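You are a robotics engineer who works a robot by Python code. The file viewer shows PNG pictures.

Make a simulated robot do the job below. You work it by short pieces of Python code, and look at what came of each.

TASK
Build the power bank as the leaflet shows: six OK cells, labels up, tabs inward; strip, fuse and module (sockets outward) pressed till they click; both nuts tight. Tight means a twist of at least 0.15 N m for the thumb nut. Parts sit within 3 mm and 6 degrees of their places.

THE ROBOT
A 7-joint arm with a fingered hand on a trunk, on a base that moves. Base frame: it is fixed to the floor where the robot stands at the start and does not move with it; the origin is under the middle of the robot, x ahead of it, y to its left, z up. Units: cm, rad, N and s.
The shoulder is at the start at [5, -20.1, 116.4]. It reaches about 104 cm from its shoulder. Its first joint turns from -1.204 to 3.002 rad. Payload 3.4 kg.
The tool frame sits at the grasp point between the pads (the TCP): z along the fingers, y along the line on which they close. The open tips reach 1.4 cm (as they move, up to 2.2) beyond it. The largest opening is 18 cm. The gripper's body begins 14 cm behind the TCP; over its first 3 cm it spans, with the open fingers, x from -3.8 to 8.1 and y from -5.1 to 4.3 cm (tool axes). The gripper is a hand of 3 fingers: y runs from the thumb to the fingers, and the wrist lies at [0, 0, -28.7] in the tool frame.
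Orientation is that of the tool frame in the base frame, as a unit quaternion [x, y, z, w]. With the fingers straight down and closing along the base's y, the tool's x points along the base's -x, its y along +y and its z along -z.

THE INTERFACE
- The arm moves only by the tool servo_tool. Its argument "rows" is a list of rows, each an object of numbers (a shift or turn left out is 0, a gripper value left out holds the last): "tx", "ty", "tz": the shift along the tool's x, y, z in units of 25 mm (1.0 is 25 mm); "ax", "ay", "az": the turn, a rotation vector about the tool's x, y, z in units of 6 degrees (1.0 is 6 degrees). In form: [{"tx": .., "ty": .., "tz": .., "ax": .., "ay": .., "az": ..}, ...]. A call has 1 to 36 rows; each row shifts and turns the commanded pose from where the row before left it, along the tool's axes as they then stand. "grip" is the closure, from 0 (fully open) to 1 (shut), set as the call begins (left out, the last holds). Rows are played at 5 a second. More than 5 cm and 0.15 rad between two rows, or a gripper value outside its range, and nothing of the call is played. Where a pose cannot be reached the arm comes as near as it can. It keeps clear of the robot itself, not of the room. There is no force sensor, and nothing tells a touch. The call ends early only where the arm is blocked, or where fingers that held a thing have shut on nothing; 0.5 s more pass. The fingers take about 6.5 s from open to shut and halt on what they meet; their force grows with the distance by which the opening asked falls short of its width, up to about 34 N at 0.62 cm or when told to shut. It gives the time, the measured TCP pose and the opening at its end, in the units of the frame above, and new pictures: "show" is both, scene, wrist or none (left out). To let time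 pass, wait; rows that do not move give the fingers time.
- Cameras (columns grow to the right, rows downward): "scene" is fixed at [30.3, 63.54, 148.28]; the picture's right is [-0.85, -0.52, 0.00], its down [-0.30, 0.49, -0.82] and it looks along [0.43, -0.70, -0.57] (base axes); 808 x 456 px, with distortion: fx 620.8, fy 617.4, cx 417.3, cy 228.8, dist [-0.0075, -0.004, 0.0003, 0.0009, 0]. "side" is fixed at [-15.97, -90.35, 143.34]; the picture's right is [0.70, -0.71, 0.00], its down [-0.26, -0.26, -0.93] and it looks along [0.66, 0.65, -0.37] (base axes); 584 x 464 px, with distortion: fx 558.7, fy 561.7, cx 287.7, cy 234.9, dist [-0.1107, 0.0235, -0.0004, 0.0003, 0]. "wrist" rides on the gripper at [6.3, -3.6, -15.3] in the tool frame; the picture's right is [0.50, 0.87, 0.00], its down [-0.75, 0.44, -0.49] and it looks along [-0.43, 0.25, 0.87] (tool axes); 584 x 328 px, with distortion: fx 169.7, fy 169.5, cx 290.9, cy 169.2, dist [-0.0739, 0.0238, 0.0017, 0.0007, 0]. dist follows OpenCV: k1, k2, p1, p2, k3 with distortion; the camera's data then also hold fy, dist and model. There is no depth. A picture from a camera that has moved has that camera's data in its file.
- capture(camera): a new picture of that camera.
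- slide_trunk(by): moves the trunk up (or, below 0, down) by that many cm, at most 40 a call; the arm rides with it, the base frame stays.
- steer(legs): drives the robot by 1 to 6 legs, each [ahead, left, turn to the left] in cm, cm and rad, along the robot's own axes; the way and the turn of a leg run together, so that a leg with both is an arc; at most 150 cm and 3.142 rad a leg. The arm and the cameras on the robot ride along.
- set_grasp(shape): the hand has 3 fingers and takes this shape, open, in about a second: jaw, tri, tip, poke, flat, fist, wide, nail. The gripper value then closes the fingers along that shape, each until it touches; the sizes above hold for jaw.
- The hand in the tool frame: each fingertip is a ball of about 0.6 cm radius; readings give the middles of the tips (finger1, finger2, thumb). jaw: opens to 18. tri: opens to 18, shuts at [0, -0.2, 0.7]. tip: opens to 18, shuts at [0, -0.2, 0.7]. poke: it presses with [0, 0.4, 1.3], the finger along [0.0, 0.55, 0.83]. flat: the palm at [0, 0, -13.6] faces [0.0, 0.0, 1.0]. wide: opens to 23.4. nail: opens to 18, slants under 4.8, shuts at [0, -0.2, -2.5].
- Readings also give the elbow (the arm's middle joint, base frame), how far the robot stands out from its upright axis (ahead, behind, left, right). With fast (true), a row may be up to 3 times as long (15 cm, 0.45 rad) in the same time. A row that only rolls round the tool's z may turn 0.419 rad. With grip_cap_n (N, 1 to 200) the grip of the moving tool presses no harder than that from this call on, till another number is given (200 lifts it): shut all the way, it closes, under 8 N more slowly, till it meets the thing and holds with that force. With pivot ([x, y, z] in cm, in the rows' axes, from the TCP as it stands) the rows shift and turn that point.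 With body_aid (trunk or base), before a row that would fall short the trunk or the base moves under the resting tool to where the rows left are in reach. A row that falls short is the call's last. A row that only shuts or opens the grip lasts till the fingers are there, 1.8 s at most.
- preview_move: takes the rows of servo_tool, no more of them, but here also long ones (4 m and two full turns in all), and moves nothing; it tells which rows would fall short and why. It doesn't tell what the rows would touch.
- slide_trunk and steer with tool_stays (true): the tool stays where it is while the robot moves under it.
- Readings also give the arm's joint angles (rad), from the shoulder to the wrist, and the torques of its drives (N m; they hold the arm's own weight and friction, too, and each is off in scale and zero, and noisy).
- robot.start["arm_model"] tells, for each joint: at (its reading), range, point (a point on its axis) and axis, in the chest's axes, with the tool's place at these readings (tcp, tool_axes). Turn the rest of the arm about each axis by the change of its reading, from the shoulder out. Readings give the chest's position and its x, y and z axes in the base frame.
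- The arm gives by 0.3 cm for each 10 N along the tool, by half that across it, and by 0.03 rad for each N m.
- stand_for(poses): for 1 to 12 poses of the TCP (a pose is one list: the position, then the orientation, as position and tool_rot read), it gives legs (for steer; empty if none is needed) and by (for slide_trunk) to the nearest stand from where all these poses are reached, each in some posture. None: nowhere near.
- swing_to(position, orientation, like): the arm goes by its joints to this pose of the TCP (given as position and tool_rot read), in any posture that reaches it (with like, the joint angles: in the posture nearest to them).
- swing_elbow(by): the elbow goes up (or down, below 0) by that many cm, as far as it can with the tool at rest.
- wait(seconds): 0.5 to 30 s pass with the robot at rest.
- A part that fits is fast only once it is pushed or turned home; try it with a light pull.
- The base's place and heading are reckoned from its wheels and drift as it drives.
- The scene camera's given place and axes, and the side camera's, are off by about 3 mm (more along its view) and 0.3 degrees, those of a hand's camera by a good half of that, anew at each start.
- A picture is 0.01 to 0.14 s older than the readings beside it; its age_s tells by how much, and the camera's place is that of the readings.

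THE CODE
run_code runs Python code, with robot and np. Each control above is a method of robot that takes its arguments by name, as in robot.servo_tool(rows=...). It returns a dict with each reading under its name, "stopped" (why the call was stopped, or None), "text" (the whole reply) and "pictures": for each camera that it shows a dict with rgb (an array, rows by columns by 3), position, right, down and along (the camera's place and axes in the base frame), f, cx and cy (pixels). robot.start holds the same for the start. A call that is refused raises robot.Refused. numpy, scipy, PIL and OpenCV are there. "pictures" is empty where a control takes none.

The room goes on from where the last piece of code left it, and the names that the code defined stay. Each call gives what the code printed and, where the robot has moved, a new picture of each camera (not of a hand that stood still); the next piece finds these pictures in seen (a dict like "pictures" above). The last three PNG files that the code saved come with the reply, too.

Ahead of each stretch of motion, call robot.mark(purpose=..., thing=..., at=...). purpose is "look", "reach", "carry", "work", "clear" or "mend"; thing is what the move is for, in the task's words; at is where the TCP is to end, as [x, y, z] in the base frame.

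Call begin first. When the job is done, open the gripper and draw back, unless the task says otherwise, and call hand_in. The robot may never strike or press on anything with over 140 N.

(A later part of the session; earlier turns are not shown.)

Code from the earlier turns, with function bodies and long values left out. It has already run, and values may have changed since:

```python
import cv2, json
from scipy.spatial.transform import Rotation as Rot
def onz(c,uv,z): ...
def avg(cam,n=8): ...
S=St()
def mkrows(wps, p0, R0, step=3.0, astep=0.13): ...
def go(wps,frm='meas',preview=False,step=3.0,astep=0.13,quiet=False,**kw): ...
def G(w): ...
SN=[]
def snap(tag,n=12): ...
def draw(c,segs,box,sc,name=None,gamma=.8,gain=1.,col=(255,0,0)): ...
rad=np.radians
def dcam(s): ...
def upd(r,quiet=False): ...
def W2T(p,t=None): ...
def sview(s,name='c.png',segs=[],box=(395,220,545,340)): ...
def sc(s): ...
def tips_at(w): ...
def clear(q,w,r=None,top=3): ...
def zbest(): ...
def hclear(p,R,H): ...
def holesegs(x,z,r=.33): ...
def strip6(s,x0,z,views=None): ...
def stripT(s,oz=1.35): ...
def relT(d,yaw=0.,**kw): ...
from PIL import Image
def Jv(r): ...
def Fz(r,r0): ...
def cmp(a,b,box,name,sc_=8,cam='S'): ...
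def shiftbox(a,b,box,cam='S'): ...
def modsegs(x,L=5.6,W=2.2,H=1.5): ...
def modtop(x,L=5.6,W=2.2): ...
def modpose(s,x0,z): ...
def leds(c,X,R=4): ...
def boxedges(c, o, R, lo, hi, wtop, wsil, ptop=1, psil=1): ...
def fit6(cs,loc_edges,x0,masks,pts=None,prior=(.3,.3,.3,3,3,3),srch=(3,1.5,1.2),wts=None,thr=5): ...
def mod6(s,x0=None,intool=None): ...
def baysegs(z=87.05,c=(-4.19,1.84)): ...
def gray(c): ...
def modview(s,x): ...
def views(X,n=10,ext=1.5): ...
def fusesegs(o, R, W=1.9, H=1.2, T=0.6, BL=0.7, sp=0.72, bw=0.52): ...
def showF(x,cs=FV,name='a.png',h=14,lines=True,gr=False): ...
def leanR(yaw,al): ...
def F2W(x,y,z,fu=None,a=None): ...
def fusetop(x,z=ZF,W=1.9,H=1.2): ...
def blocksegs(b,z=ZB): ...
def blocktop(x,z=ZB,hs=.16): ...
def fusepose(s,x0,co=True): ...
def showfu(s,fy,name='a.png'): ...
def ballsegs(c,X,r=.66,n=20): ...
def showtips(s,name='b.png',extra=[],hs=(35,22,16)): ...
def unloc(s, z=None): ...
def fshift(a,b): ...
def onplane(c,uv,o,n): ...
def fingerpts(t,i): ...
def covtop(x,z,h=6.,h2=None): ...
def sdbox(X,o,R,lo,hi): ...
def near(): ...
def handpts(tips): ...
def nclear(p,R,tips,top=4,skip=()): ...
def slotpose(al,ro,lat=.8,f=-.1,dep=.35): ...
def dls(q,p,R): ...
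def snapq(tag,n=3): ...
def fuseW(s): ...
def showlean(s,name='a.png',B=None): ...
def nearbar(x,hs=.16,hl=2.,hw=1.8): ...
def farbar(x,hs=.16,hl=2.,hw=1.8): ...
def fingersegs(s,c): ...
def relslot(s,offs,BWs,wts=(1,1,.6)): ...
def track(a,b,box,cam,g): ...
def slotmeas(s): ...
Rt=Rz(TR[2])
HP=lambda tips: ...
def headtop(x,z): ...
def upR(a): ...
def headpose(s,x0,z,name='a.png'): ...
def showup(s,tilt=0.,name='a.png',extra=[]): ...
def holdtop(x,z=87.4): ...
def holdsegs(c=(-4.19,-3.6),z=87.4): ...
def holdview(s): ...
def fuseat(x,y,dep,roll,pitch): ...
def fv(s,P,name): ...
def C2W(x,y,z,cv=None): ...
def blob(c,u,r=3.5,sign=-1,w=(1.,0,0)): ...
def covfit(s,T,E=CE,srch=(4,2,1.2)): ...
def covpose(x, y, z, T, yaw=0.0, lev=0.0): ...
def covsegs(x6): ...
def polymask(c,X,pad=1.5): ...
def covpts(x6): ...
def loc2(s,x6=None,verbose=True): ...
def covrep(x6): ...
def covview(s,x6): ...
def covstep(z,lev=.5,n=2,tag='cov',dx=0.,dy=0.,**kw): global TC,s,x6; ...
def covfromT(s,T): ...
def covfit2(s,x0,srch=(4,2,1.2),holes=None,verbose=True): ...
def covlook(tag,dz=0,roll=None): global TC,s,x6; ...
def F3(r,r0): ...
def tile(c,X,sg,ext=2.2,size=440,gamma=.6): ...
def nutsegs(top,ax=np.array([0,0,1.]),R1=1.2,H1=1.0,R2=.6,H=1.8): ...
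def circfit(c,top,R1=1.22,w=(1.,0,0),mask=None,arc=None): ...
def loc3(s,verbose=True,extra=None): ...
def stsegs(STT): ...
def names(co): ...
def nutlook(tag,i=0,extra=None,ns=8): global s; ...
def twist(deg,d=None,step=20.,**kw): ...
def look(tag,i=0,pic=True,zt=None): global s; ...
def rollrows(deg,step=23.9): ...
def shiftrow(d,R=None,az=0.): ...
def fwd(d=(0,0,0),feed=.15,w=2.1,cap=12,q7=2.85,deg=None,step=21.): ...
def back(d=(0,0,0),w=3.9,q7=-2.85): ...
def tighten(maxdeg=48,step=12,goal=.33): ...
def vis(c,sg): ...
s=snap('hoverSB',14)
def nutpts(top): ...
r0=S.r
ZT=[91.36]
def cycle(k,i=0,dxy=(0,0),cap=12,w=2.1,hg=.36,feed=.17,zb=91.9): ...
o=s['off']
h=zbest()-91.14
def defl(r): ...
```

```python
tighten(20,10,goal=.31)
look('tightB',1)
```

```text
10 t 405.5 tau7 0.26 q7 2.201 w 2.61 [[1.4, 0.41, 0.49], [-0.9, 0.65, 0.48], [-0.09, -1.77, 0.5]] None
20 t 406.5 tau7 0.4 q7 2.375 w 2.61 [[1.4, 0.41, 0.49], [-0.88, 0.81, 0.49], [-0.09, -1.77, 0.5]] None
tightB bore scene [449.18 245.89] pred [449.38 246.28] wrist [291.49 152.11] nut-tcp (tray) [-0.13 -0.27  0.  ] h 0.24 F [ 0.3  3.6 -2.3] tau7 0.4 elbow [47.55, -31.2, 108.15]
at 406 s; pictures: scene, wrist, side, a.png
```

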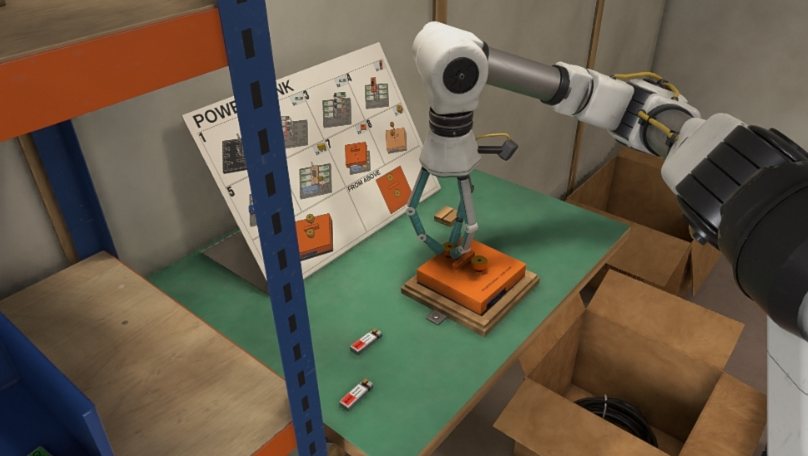

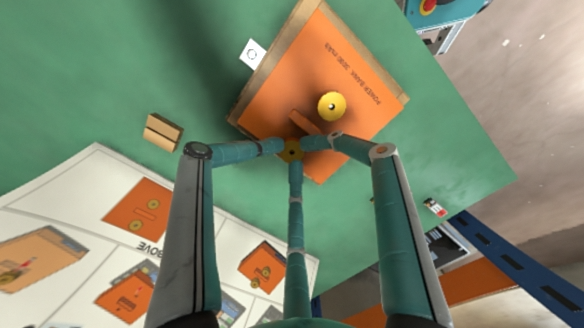

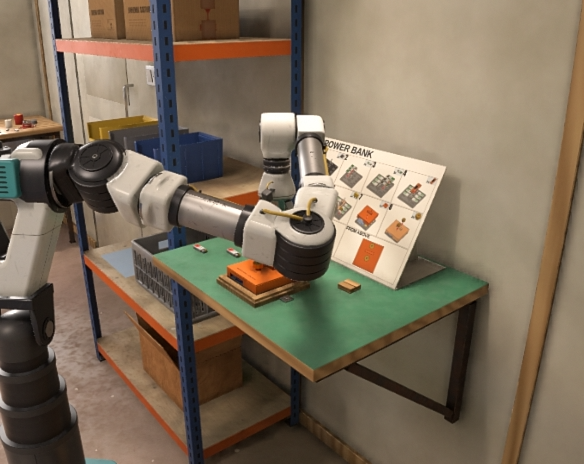

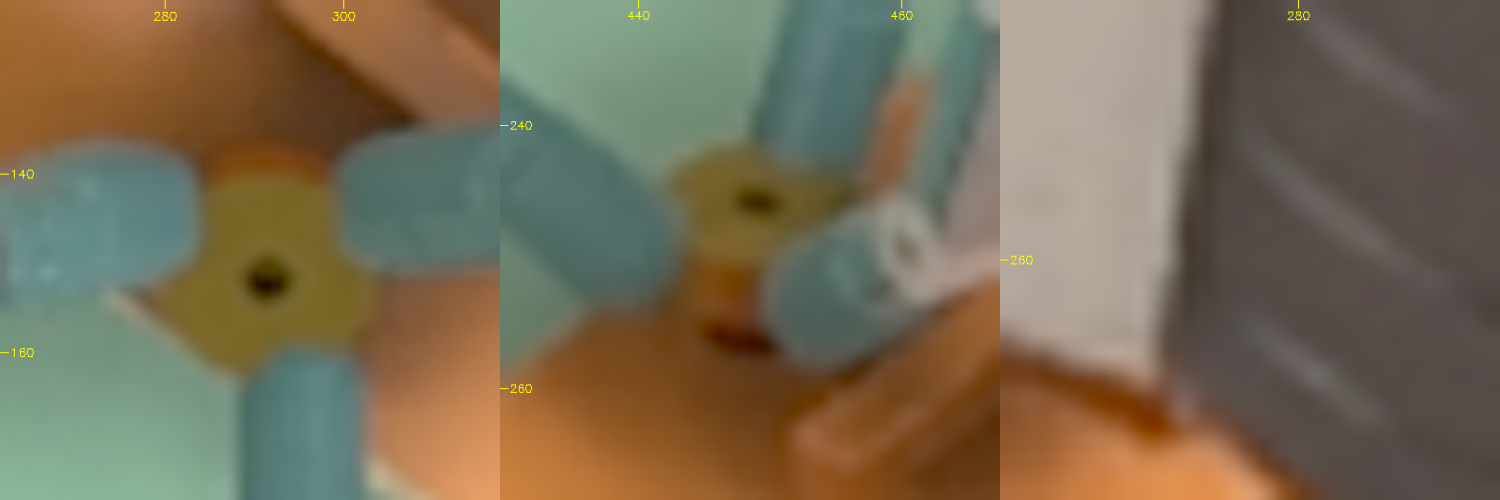

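```python
p=S.p.copy()
w1=[(p,None),(p+[0,0,.25],None),(p+[0,0,.6],None),(p+[0,0,1.3],None),(p+[0,-.3,2.6],None),(p+[0,-1.6,4.3],None),(p+[0,-4,6.0],None),(p+[-.3,-6.6,7.3],None),(p+[-.6,-9.2,8.4],None),(p+[-.9,-11.5,9.2],None),(p+[-1,-13,9.6],None)]
pv=robot.preview_move(rows=mkrows(w1,S.p,S.R))['text']; print(pv,min(hclear(w[0],S.R,HP(tips_at(6.))) for w in w1))
if 'every row is in reach' in pv:
    robot.mark(purpose='clear',thing='thumb nut',at=[float(v) for v in w1[-1][0]])
    go(w1[:5],grip=G(3.9)); go(w1[5:],grip=G(7.),step=3.5)
    s=snap('final',12); s['S']=avg('scene',14); s['D']=avg('side',14); sview(s,'a.png'); draw(dcam(s),[],(205,245,315,315),10,'b.png')
    A=SN[0]['S']['rgb'].astype(float); B=s['S']['rgb'].astype(float); Image.fromarray(np.vstack([cv2.resize(np.clip(k,0,255).astype(np.uint8),None,fx=1.6,fy=1.6,interpolation=cv2.INTER_CUBIC) for k in (robot.start['pictures']['scene']['rgb'],B)])).save('c.png')
```

```text
would fall short: row 9, 10, 11 (row 9: joint 1, 6 at its end (1 is at the shoulder); short by 2.0 cm and 0.0 rad; another posture of the arm reaches the last pose; with body_aid the robot looks for a place from which the rows are in reach)
fingertips at the last pose, as now bent (base frame): [[65.1, -17.3, 100.4], [67.4, -16.9, 100.4], [66.5, -19.4, 100.4]] 13.930705596340454
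at 406 s; pictures: scene, wrist, side
```

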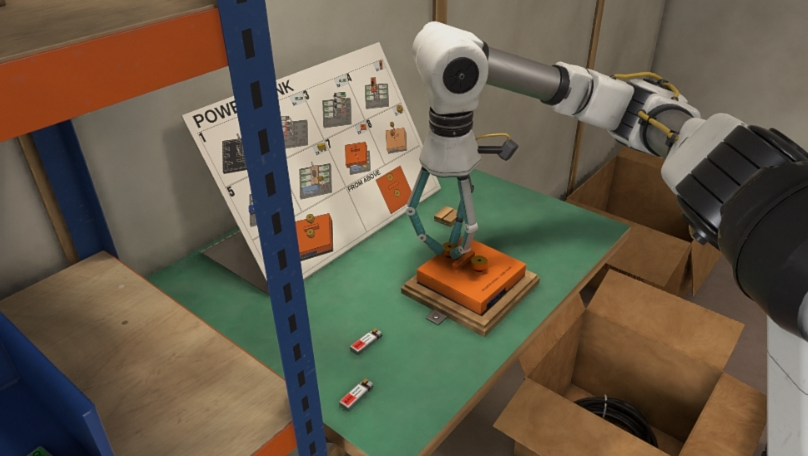

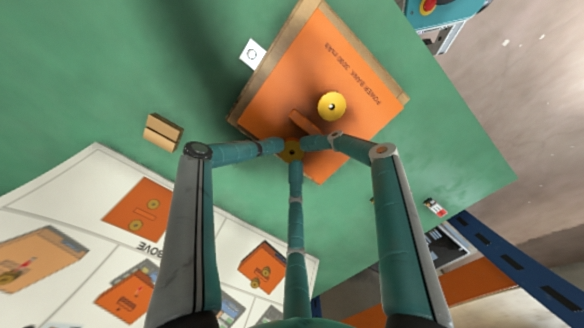

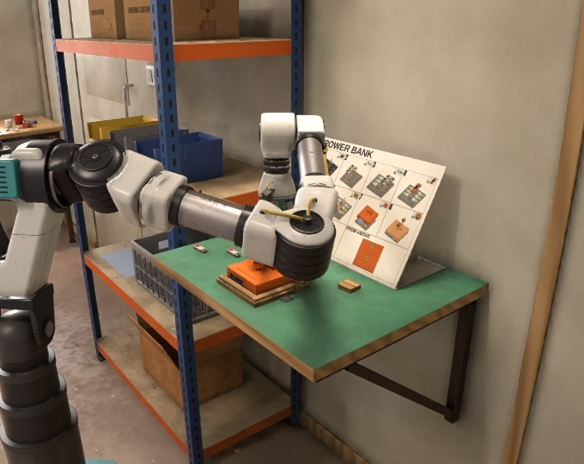

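```python
p=S.p.copy(); ax=np.array([np.sin(rad(35)),-np.cos(rad(35)),0]); L_=lambda a:Rot.from_rotvec(ax*rad(a)).as_matrix()@S.R
w1=[(p,None),(p+[0,0,.25],None),(p+[0,0,.6],None),(p+[0,0,1.3],None),(p+[0,-.3,2.6],None),(p+[-.3,-1.4,4.4],L_(3)),(p+[-.8,-3.2,6.3],L_(7)),(p+[-1.5,-5.4,8.1],L_(11)),(p+[-2.3,-7.7,9.7],L_(15)),(p+[-3.1,-10,11],L_(18)),(p+[-3.7,-12,11.9],L_(20)),(p+[-4,-13.2,12.3],L_(21))]
pv=robot.preview_move(rows=mkrows(w1,S.p,S.R))['text']; print(pv,L_(21)[:,2],min(hclear(w[0],S.R if w[1] is None else w[1],HP(tips_at(7.))) for w in w1))
q=np.array(S.r['joint angles'])
for w in w1: q=dls(q,w[0],S.R if w[1] is None else w[1])
print(q.round(2),clear(q,7.))
if 'every row is in reach' in pv and clear(q,7.)[0][0]>6:
    robot.mark(purpose='clear',thing='thumb nut',at=[float(v) for v in w1[-1][0]])
    go(w1[:5],grip=G(3.9)); go(w1[5:],grip=G(7.),step=3.5)
    s=snap('final',12); s['S']=avg('scene',14); s['D']=avg('side',14); sview(s,'a.png'); draw(dcam(s),[],(205,245,315,315),10,'b.png')
    B=s['S']['rgb'].astype(float); Image.fromarray(np.vstack([cv2.resize(np.clip(k,0,255).astype(np.uint8),None,fx=1.6,fy=1.6,interpolation=cv2.INTER_CUBIC) for k in (robot.start['pictures']['scene']['rgb'],B)])).save('c.png')
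```

```text
every row is in reach
fingertips at the last pose, as now bent (base frame): [[62.3, -17.4, 102.8], [64.5, -17.0, 103.6], [63.7, -19.4, 102.8]] [ 0.28728985  0.20337648 -0.9360035 ] 13.605819182798703
[-0.97  0.79  1.92  2.04 -1.5   2.01  1.94] [(9.5, 'elbow', 'bench'), (12.0, 'upper', 'bench'), (19.6, 'fore', 'bench')]
t 408.9 p [67.64 -5.02 93.96] read-p [-0.02  0.07 -0.01] fk-p [-0.33  0.28  0.34] yaw 180.9 z [-0.007 -0.003 -1.   ] w 3.76 stopped None
   tips [[2.32, 1.31, 0.8], [-2.18, 1.3, 0.7], [0.02, -2.51, 0.75]] 
   q [-0.791, 1.182, 1.292, 2.047, -1.634, 2.007, 2.391] tau [3.98, 12.53, 8.99, 1.2, 0.7, -0.03, -0.1]
    {"joints allow a turn about the tool's z of": [0.524, -5.236]}
   rows 5 err [-0.13 -0.13  0.02] [-0.01  0.01 -0.43]
t 411.4 p [ 63.72 -17.72 103.46] read-p [ 0.09 -0.01  0.02] fk-p [-0.43  0.24  0.42] yaw 179.7 z [ 0.294  0.205 -0.934] w 6.91 stopped None
   tips [[3.57, 1.94, 0.89], [-3.49, 2.12, 0.75], [0.06, -4.17, 0.77]] 
   q [-0.949, 0.787, 1.913, 2.049, -1.504, 2.012, 1.941] tau [-5.72, 9.25, 6.56, 1.26, 0.4, -0.47, 0.02]
    {"joints allow a turn about the tool's z of": [1.047, -4.887]}
   rows 7 err [-0.05  0.08 -0.18] [ 0.07 -0.42  0.16]
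at 411 s; pictures: scene, wrist, side, a.png, b.png, c.png
```

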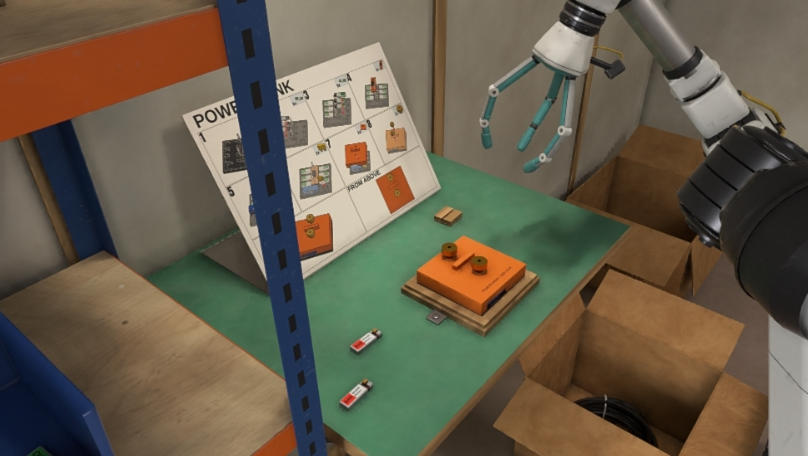

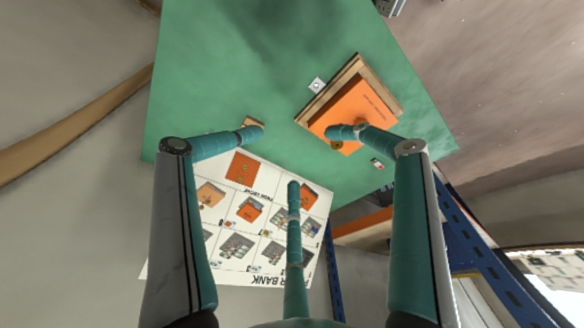

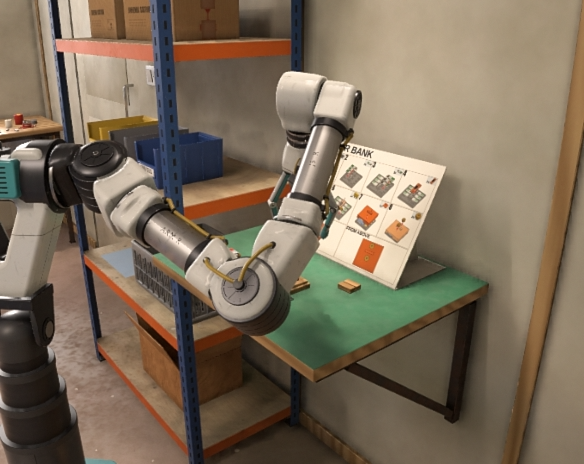

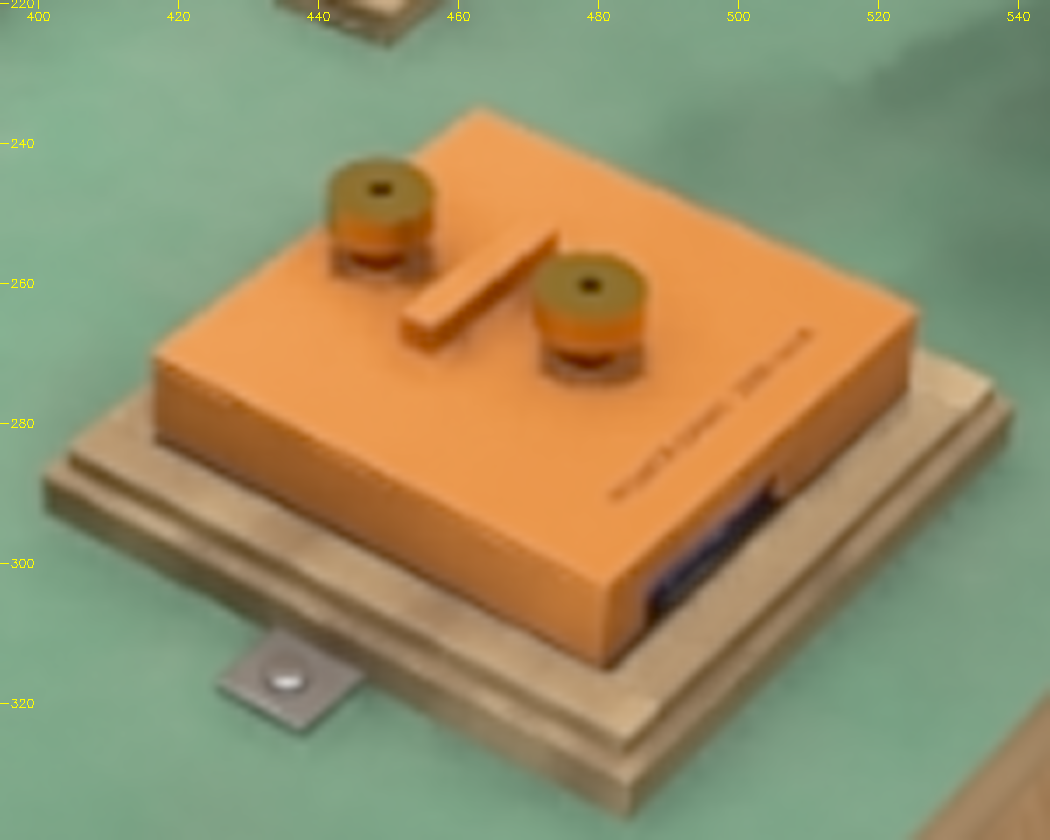

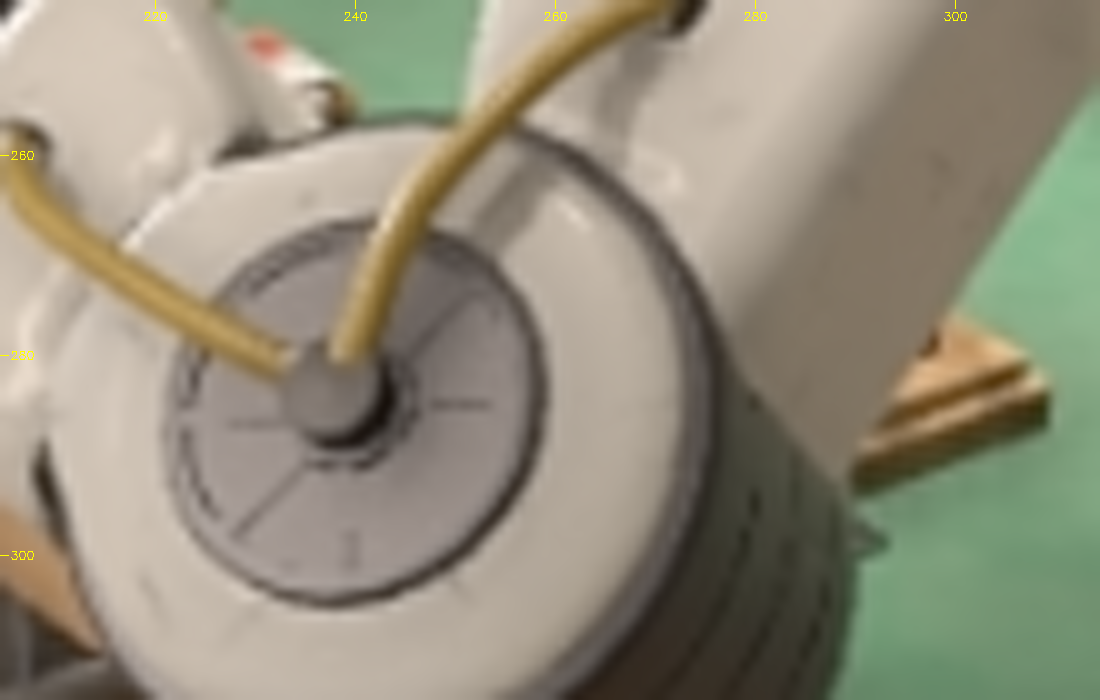

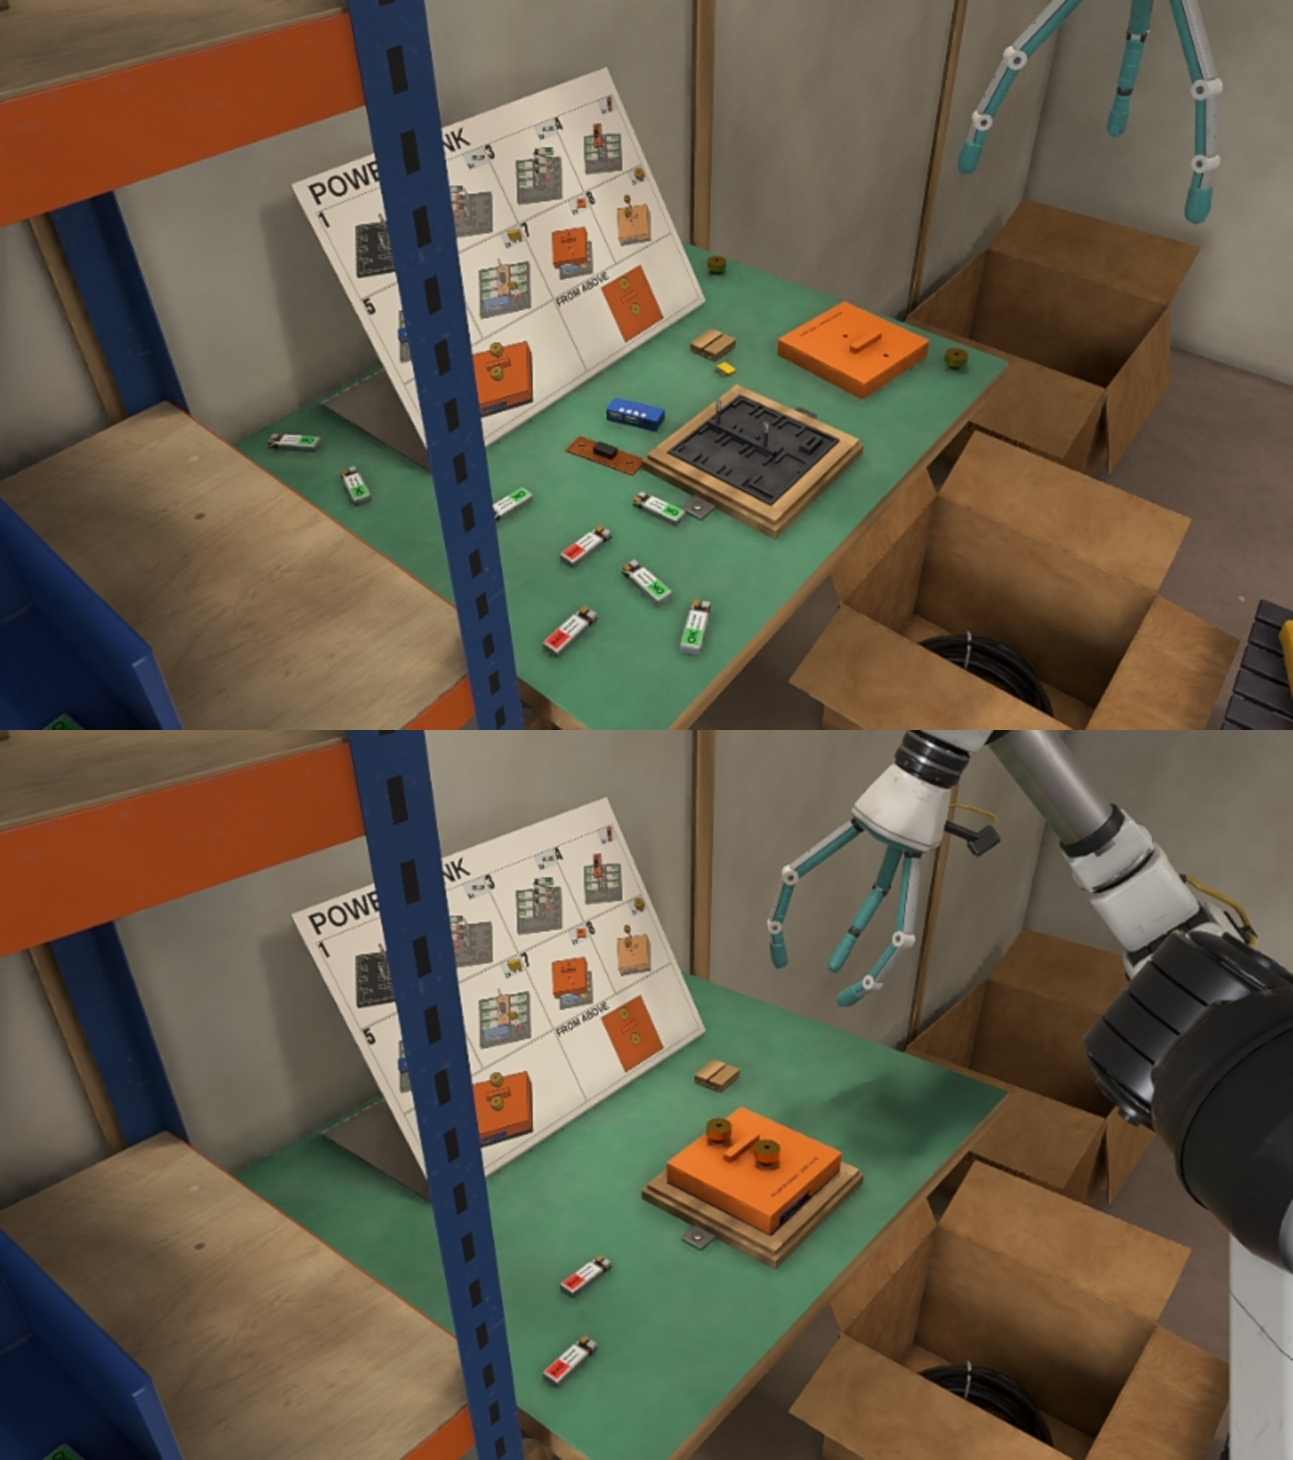

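```python
c2=sc(s)
for i,g in enumerate([(478.8,260.3),(448.9,246.6)]):
    u=blob(c2,g,2.2); print(u.round(2),W2T(onz(c2,u,91.1)).round(2))
a={'S':{'rgb':robot.start['pictures']['scene']['rgb']}}
for k,b in dict(block=(432,204,466,230),bad1=(347,326,385,357),bad2=(337,376,376,412),leaf=(335,130,410,215),nest=(424,306,450,328)).items():
    d=shiftbox(a,s,b); u=np.array([(b[0]+b[2])/2,(b[1]+b[3])/2]); print(k,d.round(2),(onz(c2,u+d,86.)-onz(c2,u,86.)).round(2))
```

```text
[478.88 260.35] [-1.18  0.02 91.1 ]
[448.97 246.57] [ 4.4   0.01 91.1 ]
block [2.63 0.66] [-0.51 -0.06  0.  ]
bad1 [-0.06 -0.07] [ 0.02 -0.01  0.  ]
bad2 [-0.03 -0.  ] [0. 0. 0.]
leaf [ 0.04 -0.02] [-0.   -0.01  0.  ]
nest [-0.13 -0.05] [0.02 0.   0.  ]
at 411 s; pictures: none, as the robot has not moved
```

Request:
hand_in()

```text
Handed in.
```

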